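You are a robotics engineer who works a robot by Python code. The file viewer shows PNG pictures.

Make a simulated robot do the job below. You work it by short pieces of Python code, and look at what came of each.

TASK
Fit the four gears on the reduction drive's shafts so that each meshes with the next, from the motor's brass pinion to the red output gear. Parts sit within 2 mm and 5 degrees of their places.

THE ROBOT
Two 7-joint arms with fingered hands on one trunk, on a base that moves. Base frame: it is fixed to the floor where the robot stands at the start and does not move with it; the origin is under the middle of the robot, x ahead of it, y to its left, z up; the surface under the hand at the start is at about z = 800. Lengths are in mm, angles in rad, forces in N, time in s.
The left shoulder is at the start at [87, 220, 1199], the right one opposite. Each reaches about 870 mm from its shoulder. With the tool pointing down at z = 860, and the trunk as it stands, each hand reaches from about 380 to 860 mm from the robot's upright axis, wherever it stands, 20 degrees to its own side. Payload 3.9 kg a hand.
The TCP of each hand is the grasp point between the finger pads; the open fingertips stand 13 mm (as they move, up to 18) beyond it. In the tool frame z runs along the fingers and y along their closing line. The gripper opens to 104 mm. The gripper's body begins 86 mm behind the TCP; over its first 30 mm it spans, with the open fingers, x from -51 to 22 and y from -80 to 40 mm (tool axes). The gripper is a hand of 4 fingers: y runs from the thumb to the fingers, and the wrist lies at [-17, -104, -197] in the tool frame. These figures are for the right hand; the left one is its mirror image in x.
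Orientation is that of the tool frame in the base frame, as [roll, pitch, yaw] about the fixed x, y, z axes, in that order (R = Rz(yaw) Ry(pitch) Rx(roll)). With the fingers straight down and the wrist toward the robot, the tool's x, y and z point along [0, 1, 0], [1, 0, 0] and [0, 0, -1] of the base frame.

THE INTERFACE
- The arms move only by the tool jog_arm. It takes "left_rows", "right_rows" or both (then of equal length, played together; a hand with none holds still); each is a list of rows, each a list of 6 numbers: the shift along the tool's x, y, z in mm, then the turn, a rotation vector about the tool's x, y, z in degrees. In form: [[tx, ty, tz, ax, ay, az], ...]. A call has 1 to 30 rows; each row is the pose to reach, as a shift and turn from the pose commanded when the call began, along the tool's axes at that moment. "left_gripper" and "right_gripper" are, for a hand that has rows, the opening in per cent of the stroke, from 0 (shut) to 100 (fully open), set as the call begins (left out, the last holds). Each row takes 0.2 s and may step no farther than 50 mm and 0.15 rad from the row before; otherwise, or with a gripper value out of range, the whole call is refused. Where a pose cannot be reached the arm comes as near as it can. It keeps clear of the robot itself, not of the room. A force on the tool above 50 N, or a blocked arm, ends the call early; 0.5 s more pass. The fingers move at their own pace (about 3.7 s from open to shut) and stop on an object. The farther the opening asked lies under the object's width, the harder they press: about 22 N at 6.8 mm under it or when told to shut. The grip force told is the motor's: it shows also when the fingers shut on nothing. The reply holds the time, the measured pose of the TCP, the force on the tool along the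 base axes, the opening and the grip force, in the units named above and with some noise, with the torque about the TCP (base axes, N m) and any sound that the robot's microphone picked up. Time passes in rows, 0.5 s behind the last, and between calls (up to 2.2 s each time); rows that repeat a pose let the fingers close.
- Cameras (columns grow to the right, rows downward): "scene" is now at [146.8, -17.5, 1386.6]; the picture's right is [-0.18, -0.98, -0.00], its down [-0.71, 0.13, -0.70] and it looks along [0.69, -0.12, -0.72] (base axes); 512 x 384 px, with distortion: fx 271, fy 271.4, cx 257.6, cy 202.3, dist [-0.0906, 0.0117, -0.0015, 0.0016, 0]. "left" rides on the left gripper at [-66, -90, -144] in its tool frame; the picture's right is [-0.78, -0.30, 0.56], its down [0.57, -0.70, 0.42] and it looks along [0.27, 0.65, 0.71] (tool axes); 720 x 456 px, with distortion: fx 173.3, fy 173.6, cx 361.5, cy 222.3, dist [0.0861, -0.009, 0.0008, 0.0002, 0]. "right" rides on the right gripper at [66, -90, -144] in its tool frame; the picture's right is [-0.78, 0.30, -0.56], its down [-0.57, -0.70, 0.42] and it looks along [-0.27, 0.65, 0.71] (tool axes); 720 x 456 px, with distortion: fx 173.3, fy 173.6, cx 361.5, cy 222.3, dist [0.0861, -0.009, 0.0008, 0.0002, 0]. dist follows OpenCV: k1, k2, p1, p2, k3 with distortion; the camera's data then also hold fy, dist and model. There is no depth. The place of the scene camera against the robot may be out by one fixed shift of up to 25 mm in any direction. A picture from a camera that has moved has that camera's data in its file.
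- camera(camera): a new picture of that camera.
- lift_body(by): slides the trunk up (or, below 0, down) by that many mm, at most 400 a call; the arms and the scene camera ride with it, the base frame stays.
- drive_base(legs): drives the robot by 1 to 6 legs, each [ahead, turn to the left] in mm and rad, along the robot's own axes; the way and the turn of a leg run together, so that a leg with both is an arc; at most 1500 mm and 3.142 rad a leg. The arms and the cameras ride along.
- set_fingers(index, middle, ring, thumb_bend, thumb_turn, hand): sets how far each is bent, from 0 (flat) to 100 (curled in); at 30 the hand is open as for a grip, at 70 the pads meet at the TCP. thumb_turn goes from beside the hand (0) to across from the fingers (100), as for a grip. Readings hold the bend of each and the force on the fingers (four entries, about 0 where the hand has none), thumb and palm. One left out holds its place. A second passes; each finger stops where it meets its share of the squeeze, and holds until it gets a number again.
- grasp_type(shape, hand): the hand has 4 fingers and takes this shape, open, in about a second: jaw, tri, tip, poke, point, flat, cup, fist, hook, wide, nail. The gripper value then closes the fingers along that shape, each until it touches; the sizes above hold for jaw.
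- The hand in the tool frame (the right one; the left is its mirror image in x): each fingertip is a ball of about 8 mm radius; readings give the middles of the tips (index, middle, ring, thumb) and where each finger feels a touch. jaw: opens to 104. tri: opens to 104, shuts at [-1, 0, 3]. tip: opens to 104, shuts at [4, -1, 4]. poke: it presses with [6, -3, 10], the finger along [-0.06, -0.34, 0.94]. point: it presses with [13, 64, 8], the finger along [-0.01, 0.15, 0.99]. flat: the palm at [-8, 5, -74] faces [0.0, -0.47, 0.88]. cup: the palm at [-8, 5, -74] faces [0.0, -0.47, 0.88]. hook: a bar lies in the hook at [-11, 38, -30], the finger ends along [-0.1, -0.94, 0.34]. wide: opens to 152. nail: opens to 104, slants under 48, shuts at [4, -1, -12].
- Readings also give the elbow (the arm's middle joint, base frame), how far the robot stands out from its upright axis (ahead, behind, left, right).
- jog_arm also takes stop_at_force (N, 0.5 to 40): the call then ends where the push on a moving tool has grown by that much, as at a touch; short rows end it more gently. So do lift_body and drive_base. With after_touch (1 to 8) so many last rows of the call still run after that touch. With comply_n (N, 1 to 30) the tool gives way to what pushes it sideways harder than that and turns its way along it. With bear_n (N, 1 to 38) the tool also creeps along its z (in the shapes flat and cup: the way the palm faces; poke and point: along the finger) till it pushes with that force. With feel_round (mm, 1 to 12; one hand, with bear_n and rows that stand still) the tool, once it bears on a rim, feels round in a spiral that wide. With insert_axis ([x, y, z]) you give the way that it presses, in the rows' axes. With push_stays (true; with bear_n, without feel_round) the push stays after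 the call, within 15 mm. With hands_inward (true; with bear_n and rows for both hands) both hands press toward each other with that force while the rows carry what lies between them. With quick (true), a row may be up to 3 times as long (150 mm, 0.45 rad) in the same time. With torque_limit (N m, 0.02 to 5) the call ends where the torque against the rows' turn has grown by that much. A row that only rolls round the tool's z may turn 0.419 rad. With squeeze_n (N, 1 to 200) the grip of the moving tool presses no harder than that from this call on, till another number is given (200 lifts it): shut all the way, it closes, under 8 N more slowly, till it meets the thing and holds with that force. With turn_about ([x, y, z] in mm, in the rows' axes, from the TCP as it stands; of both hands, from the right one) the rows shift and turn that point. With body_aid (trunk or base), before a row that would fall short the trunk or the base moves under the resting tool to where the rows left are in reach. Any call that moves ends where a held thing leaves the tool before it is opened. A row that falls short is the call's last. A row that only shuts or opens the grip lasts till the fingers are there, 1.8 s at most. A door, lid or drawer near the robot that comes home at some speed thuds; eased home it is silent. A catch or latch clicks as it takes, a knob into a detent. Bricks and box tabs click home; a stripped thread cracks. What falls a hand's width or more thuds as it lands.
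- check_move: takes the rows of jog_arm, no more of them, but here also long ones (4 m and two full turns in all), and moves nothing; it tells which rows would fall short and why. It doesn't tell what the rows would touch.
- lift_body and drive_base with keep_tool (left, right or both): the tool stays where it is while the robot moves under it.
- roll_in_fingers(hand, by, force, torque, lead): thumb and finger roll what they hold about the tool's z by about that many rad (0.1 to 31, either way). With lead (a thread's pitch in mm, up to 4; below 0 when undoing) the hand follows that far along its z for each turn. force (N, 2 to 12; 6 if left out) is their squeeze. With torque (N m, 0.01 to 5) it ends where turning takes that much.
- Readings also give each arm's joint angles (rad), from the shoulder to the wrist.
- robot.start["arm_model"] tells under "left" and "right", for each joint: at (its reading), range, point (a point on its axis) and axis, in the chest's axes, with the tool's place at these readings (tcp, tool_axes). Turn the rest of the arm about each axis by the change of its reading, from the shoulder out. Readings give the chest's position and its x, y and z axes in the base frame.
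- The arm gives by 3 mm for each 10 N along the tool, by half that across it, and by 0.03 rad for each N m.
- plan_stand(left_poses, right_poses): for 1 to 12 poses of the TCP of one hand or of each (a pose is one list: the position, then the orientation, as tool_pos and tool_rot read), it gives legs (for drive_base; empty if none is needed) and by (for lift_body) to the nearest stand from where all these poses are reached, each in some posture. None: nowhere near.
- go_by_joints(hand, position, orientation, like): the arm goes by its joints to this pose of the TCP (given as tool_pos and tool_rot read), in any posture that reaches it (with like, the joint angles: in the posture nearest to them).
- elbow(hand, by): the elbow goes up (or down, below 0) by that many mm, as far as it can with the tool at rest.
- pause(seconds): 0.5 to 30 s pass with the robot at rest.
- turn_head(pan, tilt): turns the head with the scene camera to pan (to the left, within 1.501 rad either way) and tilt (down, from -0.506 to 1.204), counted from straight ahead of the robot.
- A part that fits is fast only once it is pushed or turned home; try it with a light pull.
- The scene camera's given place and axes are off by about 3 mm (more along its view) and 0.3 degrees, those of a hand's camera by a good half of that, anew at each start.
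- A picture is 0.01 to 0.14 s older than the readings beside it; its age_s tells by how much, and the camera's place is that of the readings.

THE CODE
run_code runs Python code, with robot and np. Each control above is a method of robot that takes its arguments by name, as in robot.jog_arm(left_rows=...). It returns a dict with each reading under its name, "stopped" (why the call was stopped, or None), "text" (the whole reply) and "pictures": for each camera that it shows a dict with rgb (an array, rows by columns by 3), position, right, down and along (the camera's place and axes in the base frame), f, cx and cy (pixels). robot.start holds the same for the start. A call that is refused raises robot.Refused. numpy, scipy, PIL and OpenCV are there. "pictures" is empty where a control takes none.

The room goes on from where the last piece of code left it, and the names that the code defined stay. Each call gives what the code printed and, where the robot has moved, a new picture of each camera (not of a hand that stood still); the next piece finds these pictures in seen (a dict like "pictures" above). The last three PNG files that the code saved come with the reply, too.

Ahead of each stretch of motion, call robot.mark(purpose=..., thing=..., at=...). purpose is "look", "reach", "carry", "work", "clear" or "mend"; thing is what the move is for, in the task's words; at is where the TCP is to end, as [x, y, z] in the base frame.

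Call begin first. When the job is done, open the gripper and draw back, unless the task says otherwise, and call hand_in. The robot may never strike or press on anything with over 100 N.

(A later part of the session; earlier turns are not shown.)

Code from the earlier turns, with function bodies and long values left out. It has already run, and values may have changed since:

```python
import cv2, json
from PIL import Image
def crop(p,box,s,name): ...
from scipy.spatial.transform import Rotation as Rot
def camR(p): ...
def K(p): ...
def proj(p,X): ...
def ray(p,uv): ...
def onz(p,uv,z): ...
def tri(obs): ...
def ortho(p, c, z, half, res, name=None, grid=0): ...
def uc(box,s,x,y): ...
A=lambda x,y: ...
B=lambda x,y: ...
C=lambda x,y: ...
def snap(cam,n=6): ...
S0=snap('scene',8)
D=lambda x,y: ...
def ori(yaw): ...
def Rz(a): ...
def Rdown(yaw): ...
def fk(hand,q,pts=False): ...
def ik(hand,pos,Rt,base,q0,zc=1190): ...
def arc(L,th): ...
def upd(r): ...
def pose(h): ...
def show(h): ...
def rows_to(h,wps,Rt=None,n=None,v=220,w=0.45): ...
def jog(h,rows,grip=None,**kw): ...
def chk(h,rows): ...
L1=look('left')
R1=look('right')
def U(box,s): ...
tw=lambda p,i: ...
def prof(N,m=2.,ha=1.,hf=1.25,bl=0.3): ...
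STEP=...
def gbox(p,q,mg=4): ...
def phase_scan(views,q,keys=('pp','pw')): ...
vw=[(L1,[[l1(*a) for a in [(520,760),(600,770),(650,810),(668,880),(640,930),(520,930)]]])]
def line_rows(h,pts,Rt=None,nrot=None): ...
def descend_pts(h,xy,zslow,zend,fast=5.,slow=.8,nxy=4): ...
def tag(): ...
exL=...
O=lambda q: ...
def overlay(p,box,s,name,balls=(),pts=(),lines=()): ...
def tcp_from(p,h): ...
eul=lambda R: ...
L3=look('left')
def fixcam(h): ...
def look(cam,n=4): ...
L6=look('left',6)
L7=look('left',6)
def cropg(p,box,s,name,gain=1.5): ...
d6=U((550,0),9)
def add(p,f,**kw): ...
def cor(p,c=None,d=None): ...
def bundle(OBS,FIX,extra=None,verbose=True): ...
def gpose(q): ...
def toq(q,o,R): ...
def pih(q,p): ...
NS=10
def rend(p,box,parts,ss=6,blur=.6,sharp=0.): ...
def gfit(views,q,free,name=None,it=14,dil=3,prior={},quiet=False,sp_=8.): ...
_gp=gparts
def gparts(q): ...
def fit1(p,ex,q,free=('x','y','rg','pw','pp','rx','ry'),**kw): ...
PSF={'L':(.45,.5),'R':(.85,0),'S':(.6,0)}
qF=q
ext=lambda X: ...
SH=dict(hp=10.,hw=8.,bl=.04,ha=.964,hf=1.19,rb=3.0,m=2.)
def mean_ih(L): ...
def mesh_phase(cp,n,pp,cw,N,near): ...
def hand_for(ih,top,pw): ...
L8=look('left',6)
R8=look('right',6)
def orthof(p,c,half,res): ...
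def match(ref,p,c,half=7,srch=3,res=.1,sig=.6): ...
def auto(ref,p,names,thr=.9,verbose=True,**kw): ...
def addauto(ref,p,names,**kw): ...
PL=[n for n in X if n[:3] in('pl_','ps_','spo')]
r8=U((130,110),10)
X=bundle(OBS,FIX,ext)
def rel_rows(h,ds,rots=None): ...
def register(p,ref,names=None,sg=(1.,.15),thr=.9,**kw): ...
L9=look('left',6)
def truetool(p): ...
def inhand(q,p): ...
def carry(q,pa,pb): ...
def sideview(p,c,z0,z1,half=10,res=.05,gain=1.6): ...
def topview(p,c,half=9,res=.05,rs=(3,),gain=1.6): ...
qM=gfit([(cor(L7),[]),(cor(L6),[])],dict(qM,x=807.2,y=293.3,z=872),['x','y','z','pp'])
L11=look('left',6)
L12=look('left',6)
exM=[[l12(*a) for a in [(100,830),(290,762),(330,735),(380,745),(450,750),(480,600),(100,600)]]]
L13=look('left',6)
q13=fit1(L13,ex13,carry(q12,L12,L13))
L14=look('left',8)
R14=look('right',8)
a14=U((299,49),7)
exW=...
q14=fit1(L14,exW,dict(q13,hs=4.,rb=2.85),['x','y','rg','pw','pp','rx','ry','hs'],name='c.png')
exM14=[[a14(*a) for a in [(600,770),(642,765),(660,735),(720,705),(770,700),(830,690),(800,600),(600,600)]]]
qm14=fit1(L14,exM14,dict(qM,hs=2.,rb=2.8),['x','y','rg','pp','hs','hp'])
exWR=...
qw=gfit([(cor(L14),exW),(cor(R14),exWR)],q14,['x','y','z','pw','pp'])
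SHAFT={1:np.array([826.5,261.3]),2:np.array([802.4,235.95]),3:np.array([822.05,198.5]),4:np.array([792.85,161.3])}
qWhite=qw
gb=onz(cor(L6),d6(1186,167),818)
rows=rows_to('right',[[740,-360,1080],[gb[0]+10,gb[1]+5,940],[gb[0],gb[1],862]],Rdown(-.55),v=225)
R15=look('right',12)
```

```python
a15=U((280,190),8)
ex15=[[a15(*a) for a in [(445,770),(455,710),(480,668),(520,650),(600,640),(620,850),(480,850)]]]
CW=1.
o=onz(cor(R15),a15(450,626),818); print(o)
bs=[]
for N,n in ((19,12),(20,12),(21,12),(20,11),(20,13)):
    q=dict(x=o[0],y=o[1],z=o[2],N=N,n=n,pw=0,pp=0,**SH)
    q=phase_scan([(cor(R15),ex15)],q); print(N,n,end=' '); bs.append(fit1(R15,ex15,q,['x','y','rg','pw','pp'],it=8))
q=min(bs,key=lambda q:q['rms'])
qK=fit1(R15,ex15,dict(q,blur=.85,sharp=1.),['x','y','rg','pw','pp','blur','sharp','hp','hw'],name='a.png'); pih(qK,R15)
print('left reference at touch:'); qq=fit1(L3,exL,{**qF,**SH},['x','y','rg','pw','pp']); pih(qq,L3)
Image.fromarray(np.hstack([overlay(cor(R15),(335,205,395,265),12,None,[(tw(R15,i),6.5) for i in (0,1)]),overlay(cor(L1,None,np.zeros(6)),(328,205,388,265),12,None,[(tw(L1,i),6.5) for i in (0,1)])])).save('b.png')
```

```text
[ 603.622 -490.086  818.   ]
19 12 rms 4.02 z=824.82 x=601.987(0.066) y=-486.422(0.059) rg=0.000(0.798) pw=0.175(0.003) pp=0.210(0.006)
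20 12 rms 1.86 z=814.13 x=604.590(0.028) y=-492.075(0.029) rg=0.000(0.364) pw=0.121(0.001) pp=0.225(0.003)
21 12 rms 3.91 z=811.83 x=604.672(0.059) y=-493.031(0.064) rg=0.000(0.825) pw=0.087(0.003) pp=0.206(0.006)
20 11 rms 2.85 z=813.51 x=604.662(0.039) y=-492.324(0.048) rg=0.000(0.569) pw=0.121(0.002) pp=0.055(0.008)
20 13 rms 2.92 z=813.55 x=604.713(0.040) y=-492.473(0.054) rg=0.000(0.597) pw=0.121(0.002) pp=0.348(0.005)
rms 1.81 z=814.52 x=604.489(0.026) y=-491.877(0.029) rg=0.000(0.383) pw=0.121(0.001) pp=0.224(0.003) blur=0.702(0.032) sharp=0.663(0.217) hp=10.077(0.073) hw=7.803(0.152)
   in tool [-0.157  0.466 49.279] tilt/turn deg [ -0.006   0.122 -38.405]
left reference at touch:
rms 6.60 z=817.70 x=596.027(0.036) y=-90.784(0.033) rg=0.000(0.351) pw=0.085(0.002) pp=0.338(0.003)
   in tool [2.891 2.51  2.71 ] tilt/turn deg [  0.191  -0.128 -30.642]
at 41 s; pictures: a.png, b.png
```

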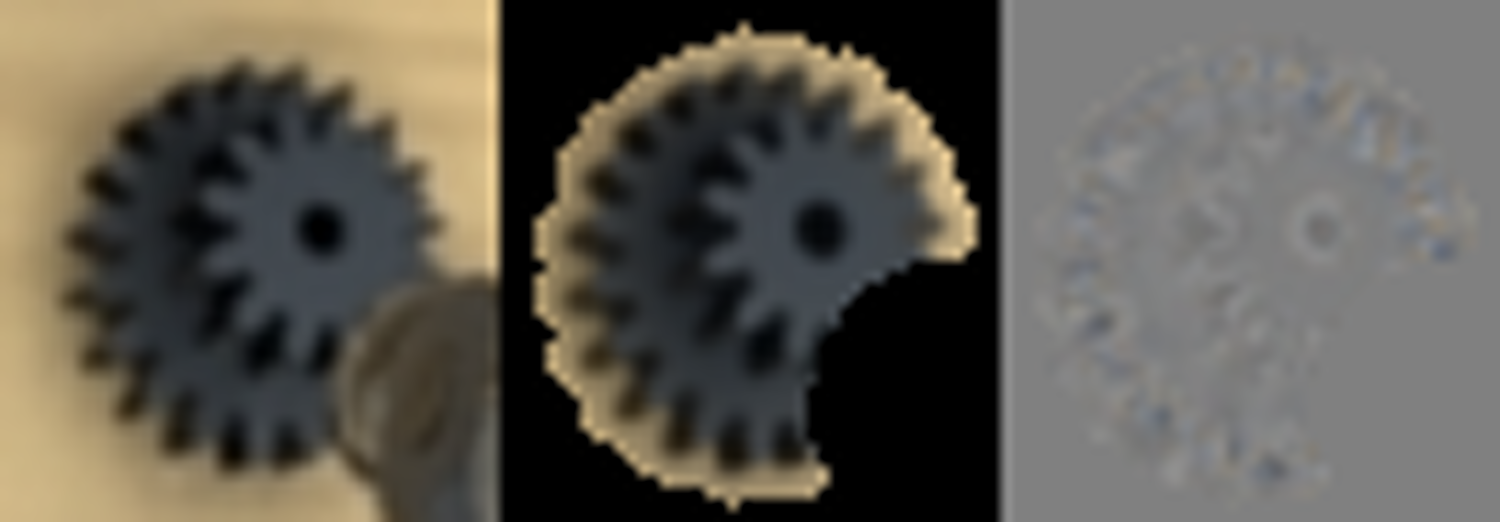

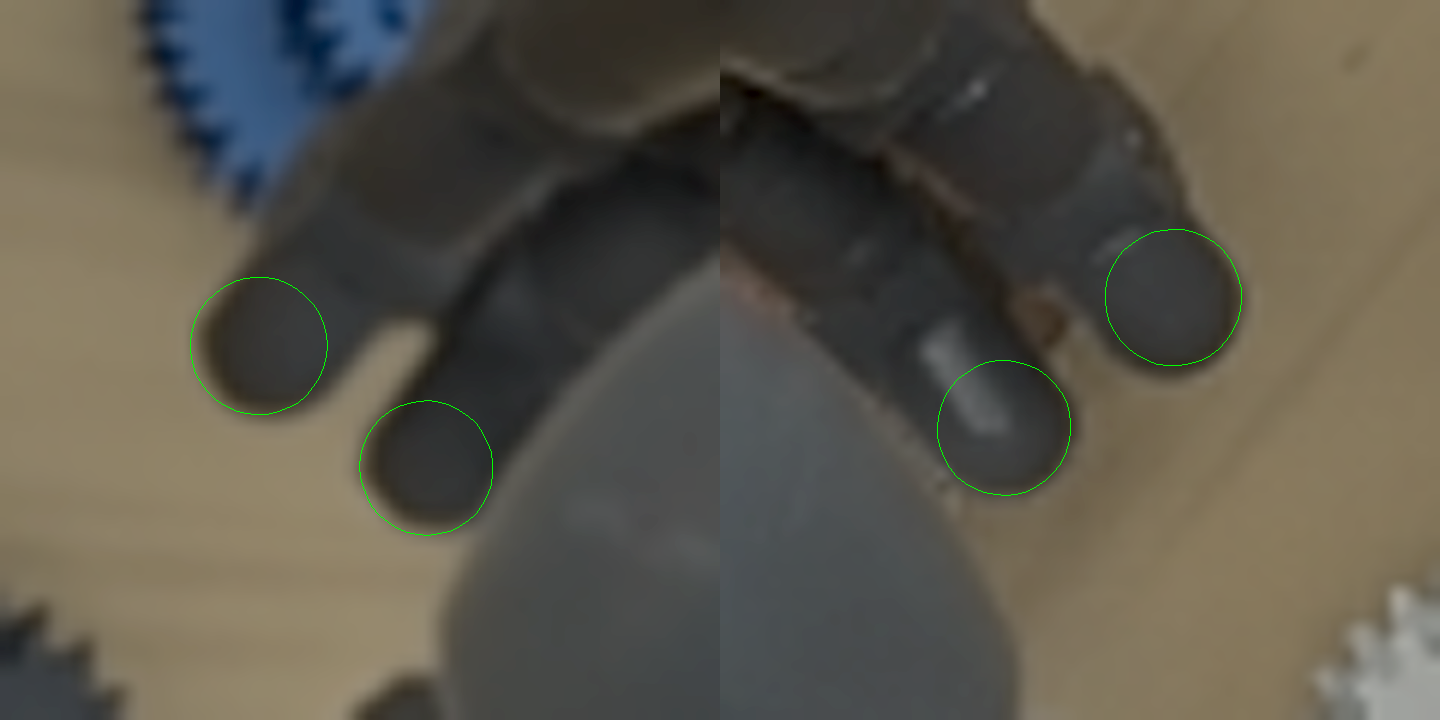

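```python
def gam(p,g,ref=100.):
    q=dict(p); q['f32']=ref*(np.maximum(p['f32'],0)/ref)**g; return q
for g in (1.,1.5,2.2):
    q=fit1(gam(R15,g),ex15,qK,['x','y','rg','pw','pp','blur','sharp'])
    q=fit1(gam(R15,g),ex15,q,['x','y','rg','pw','pp','blur','sharp','ha','hf','bl'])
# the same gear from the left camera, and white from the right camera
for g in (1.,2.2):
    q=fit1(gam(L6,g),[],dict(qK,x=602.2,y=-490.4,z=818),['x','y','m','pw','pp'])
    q=fit1(gam(R1,g),[],{**qF,**SH},['x','y','m','pw','pp'])
cropg(R15,(130,120,350,290),6,'a.png',1.5)
cropg(L6,(470,40,680,200),6,'b.png',1.5)
Image.fromarray(np.hstack([cv2.resize((255*(R15['f32'][170:340,330:560]/255)**.6).astype(np.uint8),None,fx=3,fy=3,interpolation=cv2.INTER_CUBIC),cv2.resize((255*(L14['f32'][170:340,164:394][:,::-1]/255)**.6).astype(np.uint8),None,fx=3,fy=3,interpolation=cv2.INTER_CUBIC)])).save('c.png')
```

```text
rms 1.82 z=814.55 x=604.480(0.026) y=-491.858(0.026) rg=0.000(0.341) pw=0.122(0.001) pp=0.224(0.003) blur=0.699(0.032) sharp=0.652(0.216)
rms 1.78 z=811.16 x=605.208(0.026) y=-493.590(0.026) rg=0.000(0.506) pw=0.122(0.001) pp=0.221(0.003) blur=0.715(0.031) sharp=0.714(0.219) ha=1.166(0.031) hf=1.049(0.042) bl=-0.374(0.052)
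rms 1.66 z=815.80 x=604.192(0.023) y=-491.222(0.027) rg=0.000(0.306) pw=0.121(0.001) pp=0.224(0.003) blur=0.648(0.030) sharp=0.318(0.169)
rms 1.66 z=815.21 x=604.306(0.025) y=-491.508(0.025) rg=0.000(0.437) pw=0.121(0.001) pp=0.223(0.004) blur=0.647(0.030) sharp=0.308(0.170) ha=1.000(0.028) hf=1.189(0.046) bl=-0.035(0.059)
rms 1.66 z=817.25 x=603.901(0.027) y=-490.503(0.032) rg=0.000(0.352) pw=0.120(0.001) pp=0.226(0.004) blur=0.586(0.034) sharp=0.063(0.157)
rms 1.65 z=815.72 x=604.217(0.028) y=-491.253(0.034) rg=0.000(0.545) pw=0.120(0.001) pp=0.226(0.005) blur=0.595(0.034) sharp=0.087(0.162) ha=1.047(0.031) hf=1.222(0.061) bl=-0.216(0.066)
rms 3.76 z=818.00 x=602.447(0.016) y=-490.907(0.027) m=1.983(0.002) pw=0.119(0.001) pp=0.223(0.002)
rms 4.82 z=817.74 x=597.296(0.077) y=-90.409(0.075) m=1.995(0.012) pw=0.073(0.005) pp=0.340(0.008)
rms 4.30 z=818.00 x=602.449(0.019) y=-490.911(0.032) m=2.001(0.002) pw=0.114(0.002) pp=0.222(0.002)
rms 9.93 z=817.74 x=597.336(0.073) y=-90.455(0.064) m=1.976(0.011) pw=0.082(0.006) pp=0.340(0.006)
at 41 s; pictures: a.png, b.png, c.png
```

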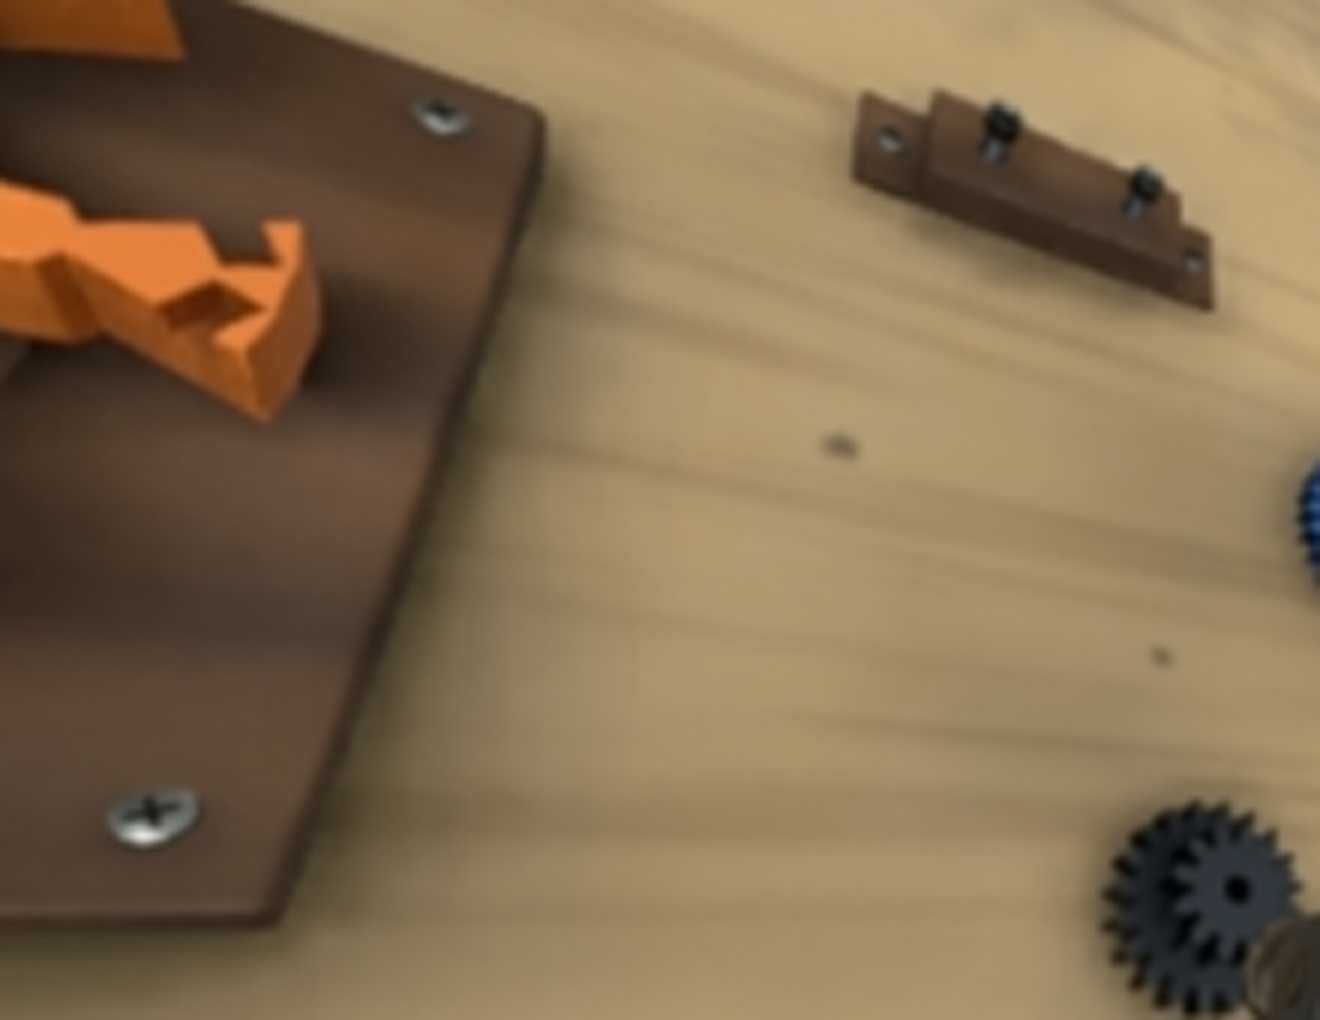

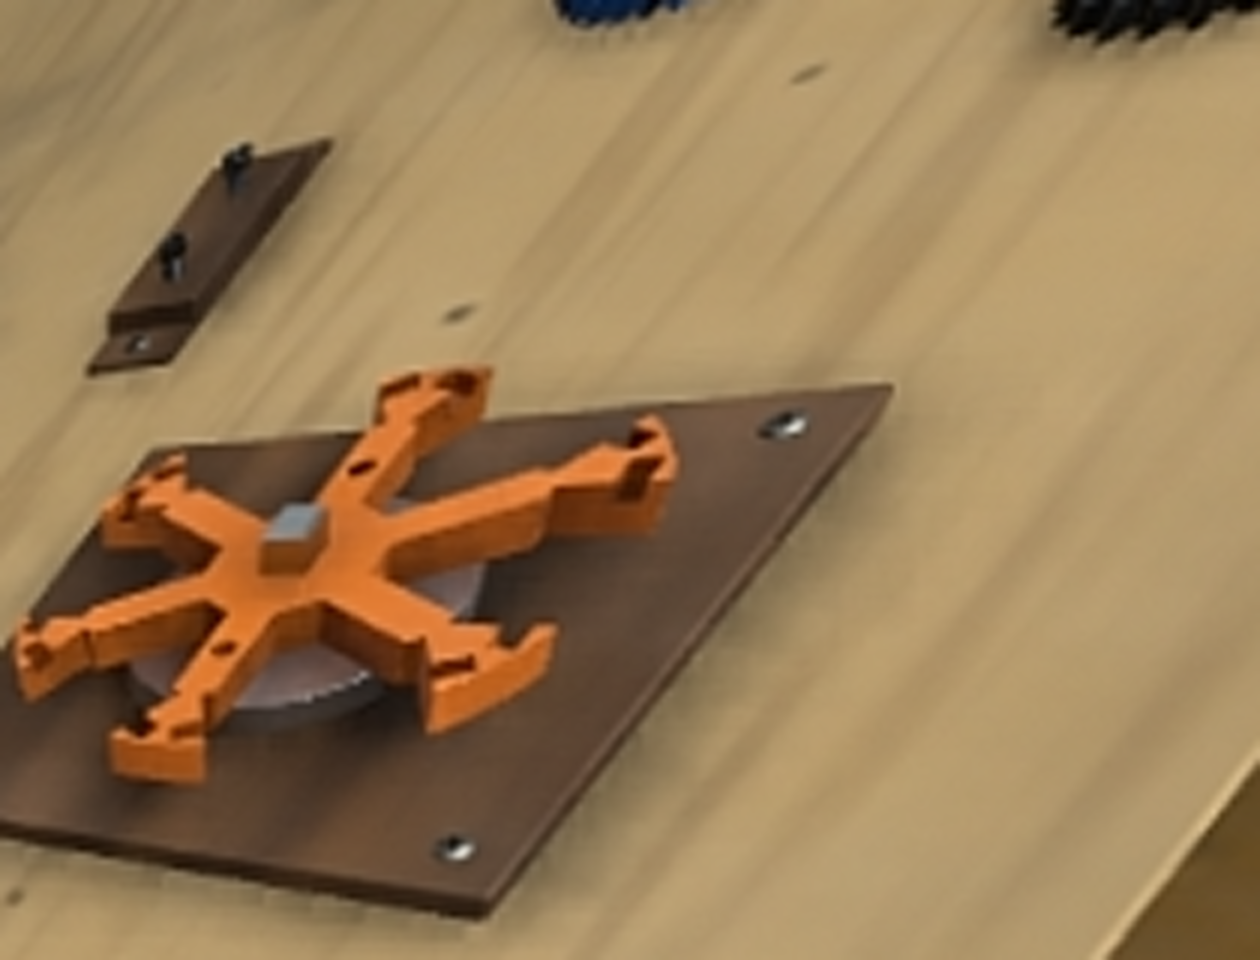

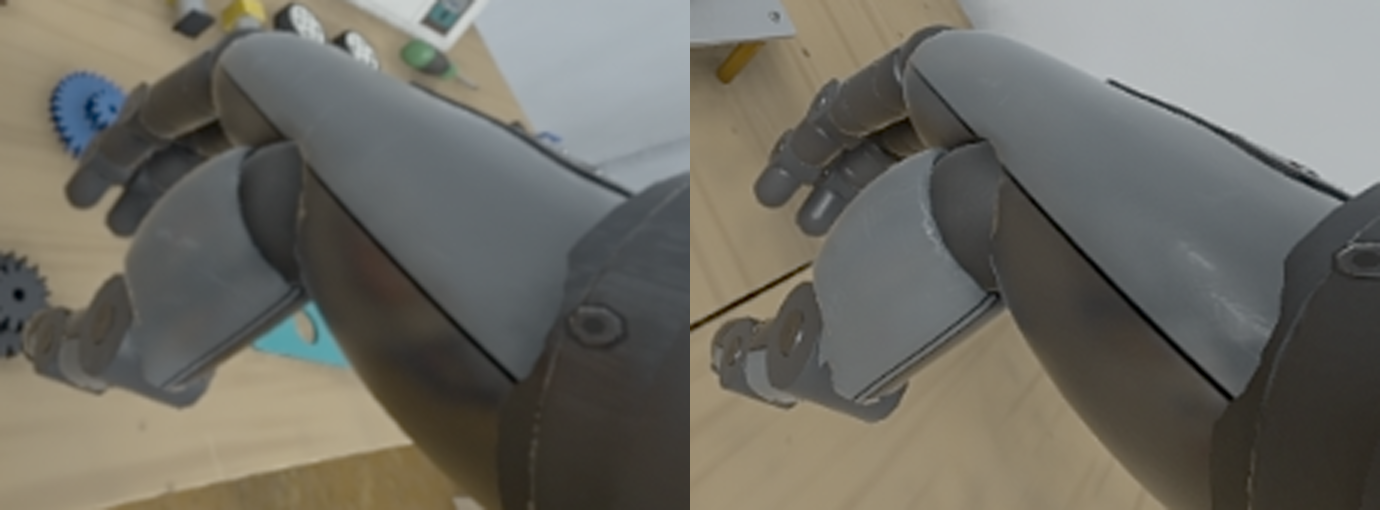

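```python
PSF['R']=(.58,0.)
def fitR(p,ex,q,free=('x','y','rg','pw','pp','rx','ry'),**kw): return fit1(gam(p,2.2),ex,q,free,**kw)
qK=fitR(R15,ex15,{**qK,**SH},['x','y','rg','pw','pp'])
Rt=Rdown(-.55)@Rot.from_euler('x',-.7,degrees=True).as_matrix()
tgt=np.array([603.8,-490.4,817.5])-Rt@np.array([-1.3,.3,3.6]); print(tgt)
rows=rows_to('right',[[tgt[0],tgt[1],845],tgt],Rt,n=9)
r=jog('right',rows,stop_at_force=3.); show('right')
R16=look('right',12)
cropg(R16,(305,205,405,305),10,'a.png',2.)
```

```text
rms 1.66 z=816.97 x=603.965(0.027) y=-490.649(0.032) rg=0.000(0.346) pw=0.120(0.001) pp=0.226(0.004)
[ 604.186 -489.112  821.096]
stopped: None | t 43.8
  tool_pos [604.0, -489.1, 820.3]
  tool_rot [3.131, 0.004, 1.023]
  wrist_force [-0.1, -0.5, 0.0]
  moment [-0.01, -0.03, -0.02]
  grip_width 38.1
  gripper_force 0.0
  bend [55.0, 55.0, 95.0, 55.0, 100.0]
  finger forces [0.0, 0.0, 0.0, 0.0, 0.0, 0.0]
  fingertips [[9.5, 27.2, 4.2], [-11.7, 27.3, 4.7], [-30.1, -6.3, -54.1], [-0.7, -28.5, 3.0]]
  joint angles [-0.688, 0.339, 0.658, 2.119, 0.436, -1.098, 0.405]
  right joints allow a turn about the tool's z of [3.665, -3.665]
  chest [186.0, 30.2, 1190.4]
at 44 s; pictures: scene, right, a.png
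```

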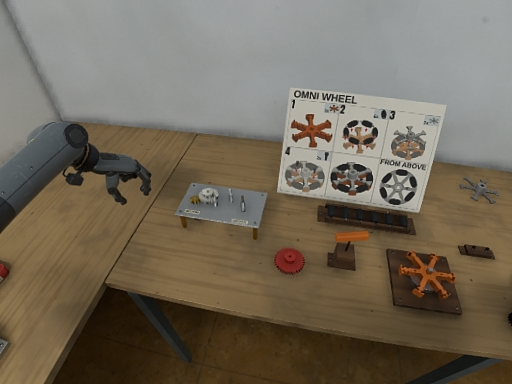

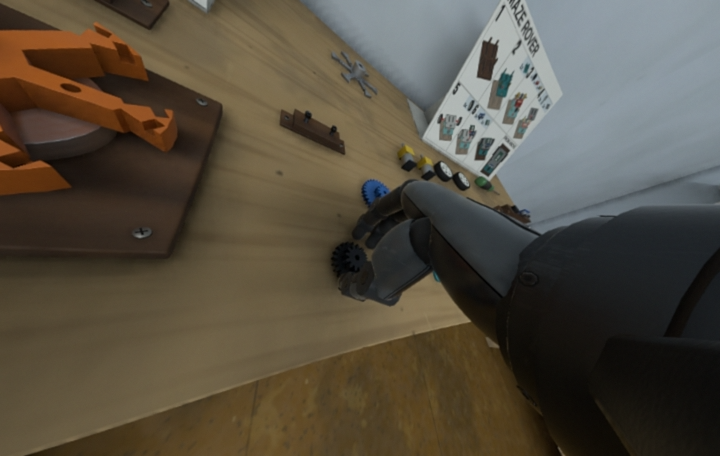

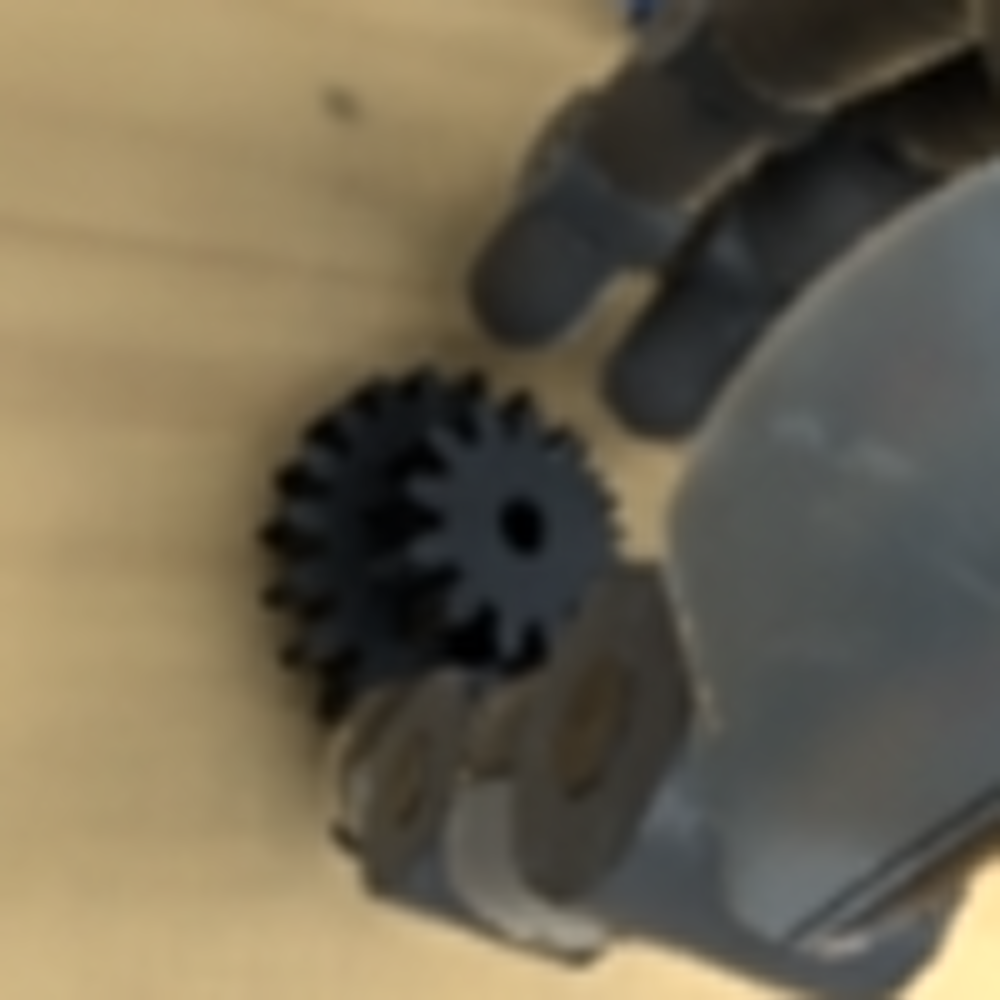

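```python
a16=U((305,205),10)
ex16=[[a16(*a) for a in [(310,760),(335,700),(380,668),(450,660),(530,660),(570,600),(605,548),(700,540),(700,900),(310,900)]],[a16(*a) for a in [(590,360),(610,430),(660,455),(655,540),(750,540),(750,300)]],[a16(*a) for a in [(460,290),(490,350),(540,360),(590,320),(520,220)]]]
q16=fitR(R16,ex16,qK,['x','y','rg','pw','pp'],name='a.png'); pih(q16,R16)
q=fitR(R16,ex16,q16); pih(q,R16)
a_=U((130,120),6)
for uv in (a_(840,446),a_(1162,657)):
    c=onz(cor(R15),uv,800); u2,s,d=match(R15,R16,c,half=6,srch=4); print(c,s,d,tri([(cor(R15),uv),(cor(R16),u2)]))
print(R16['raw'][0]-R16['position'])
```

```text
rms 0.89 z=817.39 x=604.355(0.038) y=-490.600(0.044) rg=0.000(0.437) pw=0.122(0.002) pp=0.224(0.004)
   in tool [-1.084  1.053  2.929] tilt/turn deg [  0.507   0.424 -38.367]
rms 0.91 z=817.59 x=604.302(0.052) y=-490.512(0.059) rg=0.000(0.464) pw=0.121(0.002) pp=0.224(0.005) rx=0.005(0.005) ry=0.003(0.005)
   in tool [-1.037  0.964  2.72 ] tilt/turn deg [  0.737   0.654 -38.292]
[ 703.172 -416.84   800.   ] 0.9988446831703186 [0.6 0.3 0. ] (array([ 701.627, -416.312,  802.384]), [array([-0.196, -0.084]), array([0.219, 0.112])])
[ 661.954 -485.185  800.   ] 0.8264517784118652 [ 0.2 -0.2  0. ] (array([ 661.279, -484.537,  801.411]), [array([-0.001, -0.001]), array([0.001, 0.002])])
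[-1.999 -0.022  0.388]
at 44 s; pictures: a.png
```

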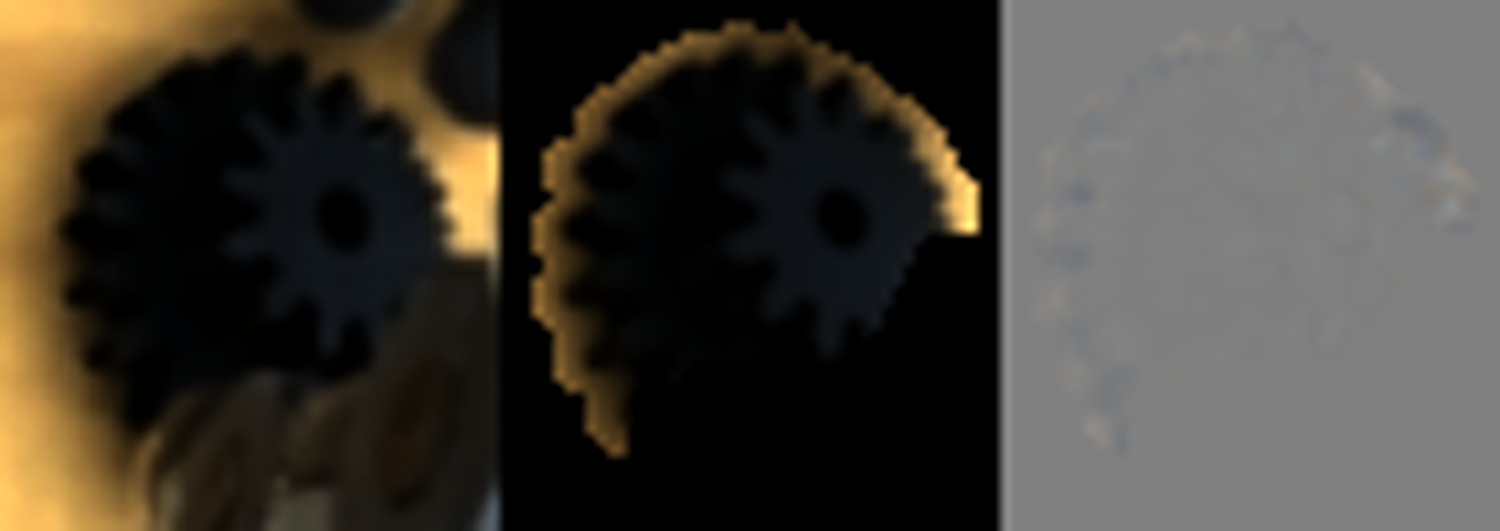

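```python
rows=[[0,0.2,-.5,0,0,0]]+[[0,0.3,-.7,0,0,0]]*6
r=jog('right',rows,grip=0,squeeze_n=9); show('right')
R17=look('right',12)
cropg(R17,(305,205,405,305),10,'a.png',2.)
```

```text
stopped: None | t 46.4
  tool_pos [605.0, -488.4, 821.7]
  tool_rot [3.131, 0.004, 1.023]
  wrist_force [-0.4, -0.4, 0.8]
  moment [0.0, -0.01, 0.02]
  grip_width 15.9
  gripper_force 9.1
  bend [64.0, 65.0, 100.0, 61.0, 100.0]
  finger forces [5.6, 4.0, 0.1, 0.0, 9.2, 0.0]
  fingertips [[8.0, 14.5, 5.3], [-11.3, 15.8, 4.6], [-29.9, -5.0, -64.1], [-0.3, -20.2, 2.5]]
  joint angles [-0.686, 0.342, 0.66, 2.119, 0.438, -1.101, 0.407]
  left_mean force [0.26, 0.14, 0.09]
  right_mean force [0.26, -0.09, 0.74]
  right_touch [[5.2, 10.0, 5.1], [-9.0, 10.6, 3.7], None, [0.9, -15.4, 4.0]]
  right joints allow a turn about the tool's z of [3.665, -3.665]
  chest [185.9, 30.2, 1190.4]
at 46 s; pictures: scene, right, a.png
```

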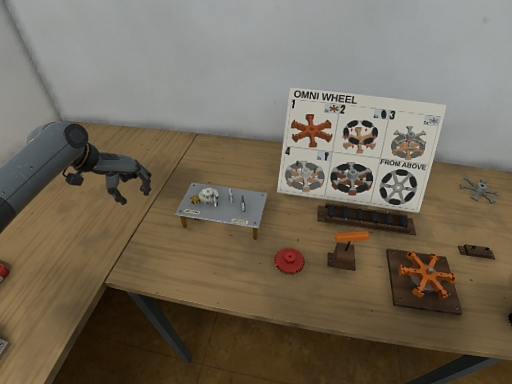

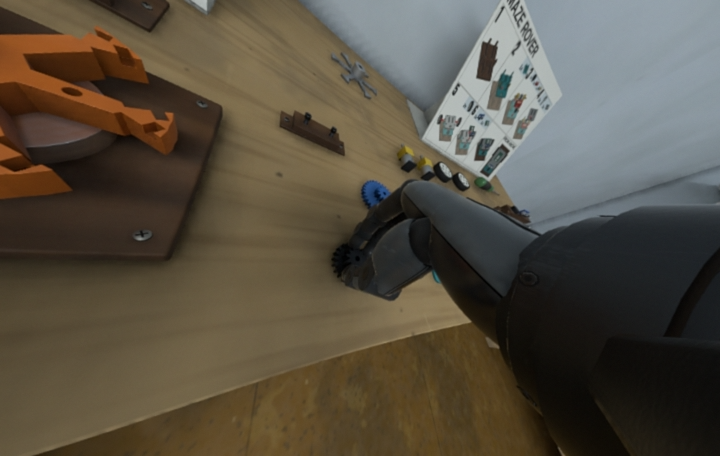

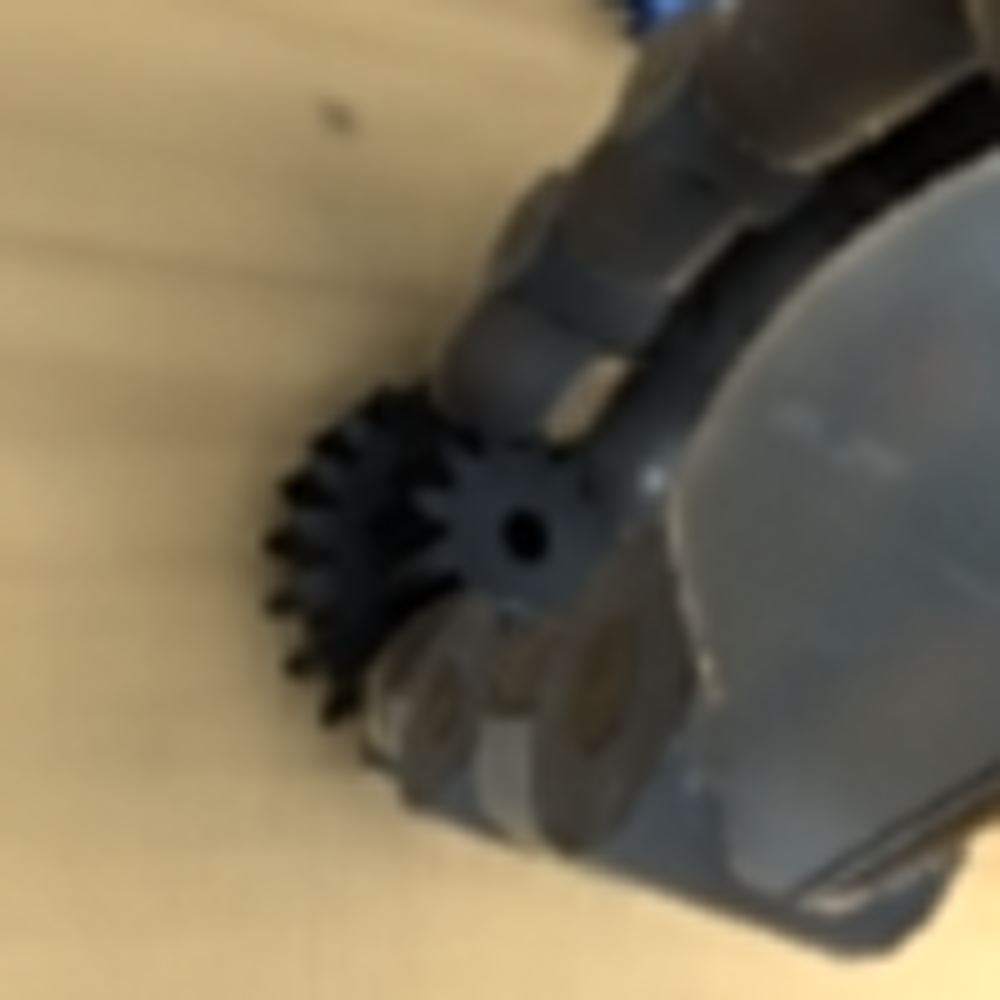

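```python
ex17=[[a16(*a) for a in [(350,760),(355,680),(385,625),(440,588),(490,590),(550,600),(590,560),(610,530),(600,480),(570,460),(490,440),(440,420),(425,370),(450,280),(760,280),(760,900),(350,900)]]]
q17=fitR(R17,ex17,q16); pih(q17,R17)
robot.mark(purpose='carry',thing='black gear',at=[802.4,237,897])
p0,Rg=pose('right')
r=jog('right',rel_rows('right',[[0,0,z] for z in (2,7,15,24,30)])); show('right')
R18=look('right',12)
cropg(R18,(305,205,405,305),10,'a.png',2.)
q18=fitR(R18,ex17,carry(q17,R17,R18),name='b.png'); pih(q18,R18)
```

```text
rms 0.93 z=817.03 x=604.604(0.131) y=-491.336(0.131) rg=0.000(0.924) pw=0.122(0.007) pp=0.205(0.024) rx=0.002(0.016) ry=-0.016(0.011)
   in tool [-2.694  1.142  4.69 ] tilt/turn deg [ -0.385   0.718 -38.36 ]
stopped: None | t 47.8
  tool_pos [603.8, -490.4, 851.1]
  tool_rot [3.131, 0.004, 1.023]
  wrist_force [0.6, -0.1, -0.1]
  moment [0.0, 0.01, -0.01]
  grip_width 15.7
  gripper_force 8.8
  bend [64.0, 65.0, 100.0, 61.0, 100.0]
  finger forces [5.5, 3.7, 0.1, 0.0, 8.7, 0.0]
  fingertips [[8.0, 14.5, 5.3], [-11.3, 15.8, 4.6], [-29.9, -5.0, -64.1], [-0.3, -20.2, 2.5]]
  joint angles [-0.698, 0.374, 0.709, 2.176, 0.487, -1.173, 0.419]
  right_touch [[6.4, 9.4, 5.0], [-9.0, 9.8, 4.9], None, [-0.3, -14.6, 5.2]]
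  right joints allow a turn about the tool's z of [3.665, -3.665]
  chest [186.0, 30.2, 1190.4]
rms 1.51 z=846.66 x=603.119(0.083) y=-492.699(0.113) rg=0.000(0.550) pw=0.106(0.003) pp=0.202(0.030) rx=-0.014(0.011) ry=-0.033(0.007)
   in tool [-2.3    0.569  4.451] tilt/turn deg [ -1.521   0.055 -37.464]
at 48 s; pictures: scene, right, a.png, b.png
```

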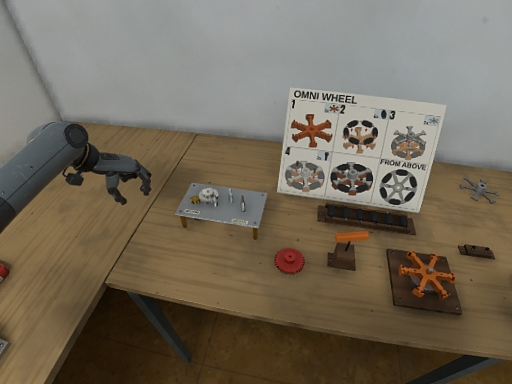

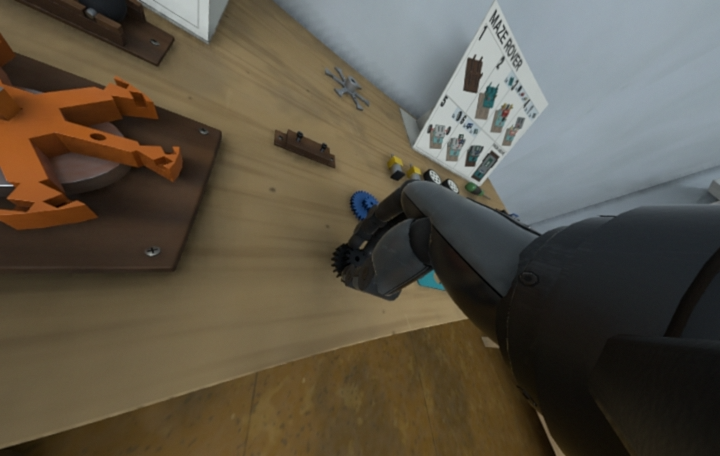

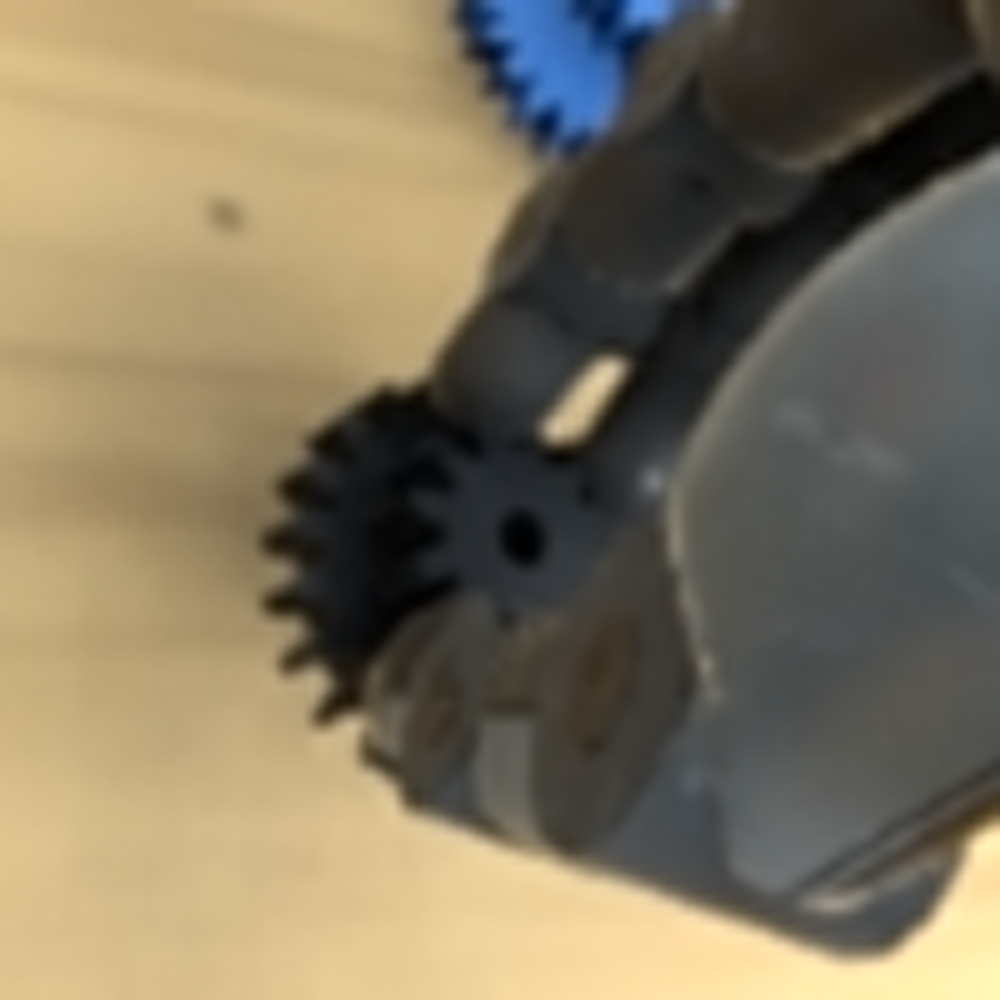

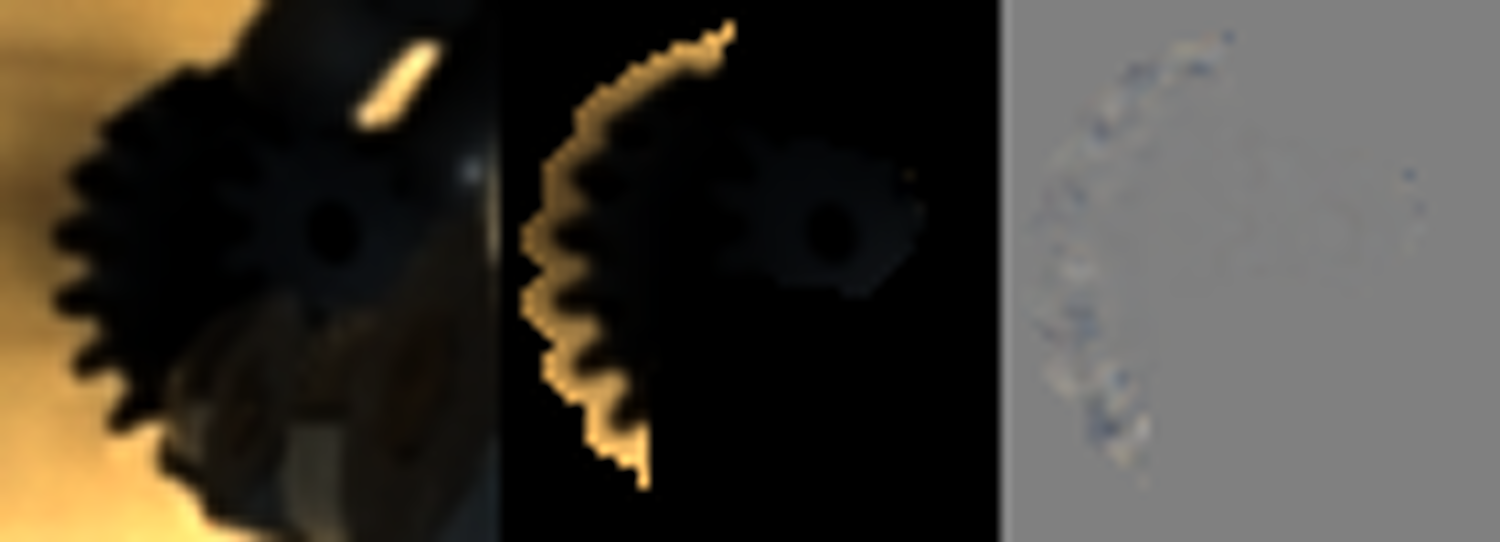

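```python
import inspect
def gfit(views,q,free,name=None,it=14,dil=3,prior={},quiet=False,sp_=8.):
    q=dict(q); V=[]
    for p,ex in views:
        box=gbox(p,q); x0,y0,x1,y1=box
        F=rend(p,box,gparts(q)); m=cv2.dilate((F[...,0]<.5).astype(np.uint8),cv2.getStructuringElement(cv2.MORPH_ELLIPSE,(2*dil+1,2*dil+1)))
        for e in ex: cv2.fillPoly(m,[np.round((np.array(e)-[x0,y0])*16).astype(np.int32)],0,8,4)
        m=m>0; yy,xx=np.nonzero(m); s_=max(sp_,np.sqrt(m.sum())/5)
        B=np.array([np.exp(-((xx-a)**2+(yy-b)**2)/(2*(.7*s_)**2)) for a in np.arange(0,x1-x0+s_/2,s_) for b in np.arange(0,y1-y0+s_/2,s_)]).T
        G=np.maximum(p['f32'][y0:y1,x0:x1],0); pre=PRE[p['cam']]
        if pre: G=cv2.GaussianBlur(G,(5,5),pre)
        I=100*(G/100)**2.2; wt=((cv2.GaussianBlur(G.mean(2),(0,0),1.)+15)/100)**-1.2/2.2
        V.append((p,box,m,I,B[:,B.sum(0)>8],wt[m][:,None]))
    def res(q,img=False):
        out=[];ims=[]
        for p,box,m,I,B,wt in V:
            bl=q['blur'] if 'blur' in free else BLUR[p['cam']]
            F=rend(p,box,gparts(q),blur=bl)[m].astype(float)
            ks=[0,1,2]+([1+NS,2+NS] if q['N'] else [])
            Am=np.hstack([F]+[F[:,k:k+1]*B for k in ks]); lam=np.r_[np.full(F.shape[1],.3),np.full(Am.shape[1]-F.shape[1],.5)]
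            lam[[0]+[1+NS*j+k for j in range(F.shape[1]//NS) for k in (0,1)]]=1e-3
            Aw=Am*wt; lam=lam*((Aw**2).sum(0)+1e-6)/((Am**2).sum(0)+1e-6)
            c=np.linalg.solve(Aw.T@Aw+np.diag(lam),Aw.T@(I[m]*wt)); out.append(((Am@c-I[m])*wt).ravel())
            if img:
                M=np.zeros_like(I); M[m]=Am@c; g_=lambda A:100*(np.maximum(A,0)/100)**(1/2.2); h_=lambda A:255*(g_(A)/180)**.6
                ims.append(np.hstack([h_(I),h_(M),128+5*(g_(I)-g_(M))*m[...,None]]))
        return ims if img else np.concatenate(out)
    r=res(q); sd={}
    for _ in range(it if free else 0):
        s=1.5*np.sqrt(np.mean(r**2)); w=1/np.sqrt(1+(r/s)**2)
        J=np.array([(res({**q,k:q.get(k,0)+STEP[k]})-res({**q,k:q.get(k,0)-STEP[k]}))/2 for k in free]).T*w[:,None]
        Hs=J.T@J; g=J.T@(r*w)
        for k,(mu,sg) in prior.items():
            i=free.index(k); a=2*s*STEP[k]/sg; Hs[i,i]+=a*a; g[i]+=a*2*s*(q.get(k,0)-mu)/sg
        d=-np.linalg.solve(Hs+1e-6*np.eye(len(free)),g); d*=min(1,8/np.abs(d).max())
        best=None
        for k_ in (1,2.5):
            qn={**q,**{k:q.get(k,0)+k_*x*STEP[k] for k,x in zip(free,d)}}; rn=res(qn); c_=np.log1p((rn/s)**2).sum()+sum((2*(qn[k]-mu)/sg)**2 for k,(mu,sg) in prior.items())
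            if best is None or c_<best[0]: best=(c_,qn,rn)
        _,q,r=best
        sd={k:v*STEP[k]*s*2 for k,v in zip(free,np.sqrt(np.diag(np.linalg.inv(Hs+1e-6*np.eye(len(free))))))}
        if np.abs(d).max()<.06: break
    if q.get('rg'):
        o=O(q)+q['rg']*q['dir']; q.update(x=o[0],y=o[1],z=o[2],rg=0.)
    if q.get('ph'): q.update(pw=q['pw']+q['ph'],pp=q['pp']+q['ph'],ph=0.)
    q['rms']=float(np.sqrt(np.mean(r**2)))
    if free and not quiet: print(''.join(v[0]['cam'] for v in V),'rms %.2f z=%.2f pw=%.3f '%(q['rms'],q['z'],q['pw'])+' '.join('%s=%.3f(%.3f)'%(k,q[k],sd[k]) for k in free))
    if name:
        ims=[cv2.resize(np.clip(i,0,255).astype(np.uint8),(1400,int(1400*i.shape[0]/i.shape[1])),interpolation=cv2.INTER_CUBIC) for i in res(q,True)]
        Image.fromarray(np.vstack(ims)).save(name)
    return q
def gparts(q):
    if q.get('rg'):
        o=O(q)+q['rg']*q['dir']; q=dict(q,x=o[0],y=o[1],z=o[2])
    if q.get('ph'): q=dict(q,pw=q['pw']+q['ph'],pp=q['pp']+q['ph'])
    return _gp(q)
STEP['ph']=.01; PRE={'L':.6,'R':0,'S':.5}; BLUR={'L':.55,'R':.58,'S':.6}
F6=['x','y','rg','ph','rx','ry']; F6z=['x','y','z','ph','rx','ry']
q=fit1(L1,vw[0][1],{**qF,**SH,'blur':.55},['x','y','rg','pw','pp','blur']); BLUR['L']=q['blur']
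qK=fit1(R15,ex15,dict(qK,blur=.58),['x','y','rg','pw','pp','blur']); BLUR['R']=qK['blur']
for p,ex,q0 in((R16,ex16,q16),(R17,ex17,q17),(R18,ex17,q18)):
    q=fit1(p,ex,dict(q0,pp=q0['pw']+qK['pp']-qK['pw']),F6,name='a.png'); pih(q,p)
q18=q; ih=inhand(q18,R18)
qWhite=gfit([(cor(L14),exW),(cor(R14),exWR)],qWhite,['x','y','z','ph'])
pw2=mesh_phase(SHAFT[1],15,qWhite['pp'],SHAFT[2],20,q18['pw']+.55)
pt,Rt=hand_for(ih,[*SHAFT[2],896.8+6+18],pw2); print(pw2,pt,eul(Rt))
rows=rows_to('right',[[625,-465,950],[780,-120,995],[pt[0],pt[1]+4,990],pt],Rt,n=30)
print(rows_to.path.round(),np.linalg.norm(np.diff(rows_to.path,axis=0),axis=1).max())
chk('right',rows)
```

```text
L rms 3.49 z=816.42 pw=0.083 x=597.988(0.028) y=-90.254(0.028) rg=0.000(0.393) pw=0.083(0.001) pp=0.335(0.002) blur=0.557(0.022)
R rms 1.21 z=816.47 pw=0.122 x=604.061(0.024) y=-490.887(0.027) rg=0.000(0.323) pw=0.122(0.001) pp=0.225(0.003) blur=0.568(0.016)
R rms 0.89 z=817.60 pw=0.122 x=604.361(0.040) y=-490.540(0.041) rg=0.000(0.373) ph=0.000(0.002) rx=0.005(0.004) ry=0.006(0.004)
   in tool [-1.03   1.029  2.718] tilt/turn deg [  0.896   0.659 -38.392]
R rms 0.90 z=817.45 pw=0.117 x=604.562(0.077) y=-491.194(0.074) rg=0.000(0.619) ph=0.000(0.005) rx=0.014(0.010) ry=-0.001(0.007)
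   in tool [-2.596  1.036  4.268] tilt/turn deg [  0.602   1.251 -38.073]
R rms 1.17 z=846.75 pw=0.106 x=603.118(0.064) y=-492.745(0.074) rg=0.000(0.437) ph=0.000(0.003) rx=-0.004(0.008) ry=-0.028(0.006)
   in tool [-2.339  0.593  4.366] tilt/turn deg [ -1.122   0.564 -37.457]
LR rms 4.41 z=882.72 pw=0.533 x=826.482(0.038) y=261.241(0.040) z=882.723(0.039) ph=0.000(0.002)
0.5169985964610323 [802.206 238.406 925.138] [-3.126  0.015  1.434]
[[ 604. -490.  853.]
 [ 606. -488.  860.]
 [ 608. -485.  871.]
 [ 611. -481.  886.]
 [ 617. -474.  905.]
 [ 625. -460.  923.]
 [ 636. -438.  938.]
 [ 648. -411.  948.]
 [ 663. -380.  957.]
 [ 678. -346.  964.]
 [ 695. -310.  970.]
 [ 712. -272.  975.]
 [ 728. -231.  980.]
 [ 743. -190.  984.]
 [ 756. -147.  987.]
 [ 767. -103.  990.]
 [ 776.  -59.  991.]
 [ 783.  -16.  992.]
 [ 788.   25.  993.]
 [ 791.   65.  992.]
 [ 794.  103.  991.]
 [ 796.  138.  990.]
 [ 798.  170.  987.]
 [ 800.  198.  982.]
 [ 801.  221.  975.]
 [ 802.  236.  962.]
 [ 802.  239.  946.]
 [ 802.  239.  935.]
 [ 802.  239.  927.]
 [ 802.  238.  925.]] 45.065952973522315
every row is in reach
right fingertips at the last pose, as now bent (base frame): [[819.0, 245.0, 924.0], [817.0, 227.0, 925.0], [795.0, 211.0, 993.0], [784.0, 242.0, 926.0]]
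at 48 s; pictures: scene, a.png
```

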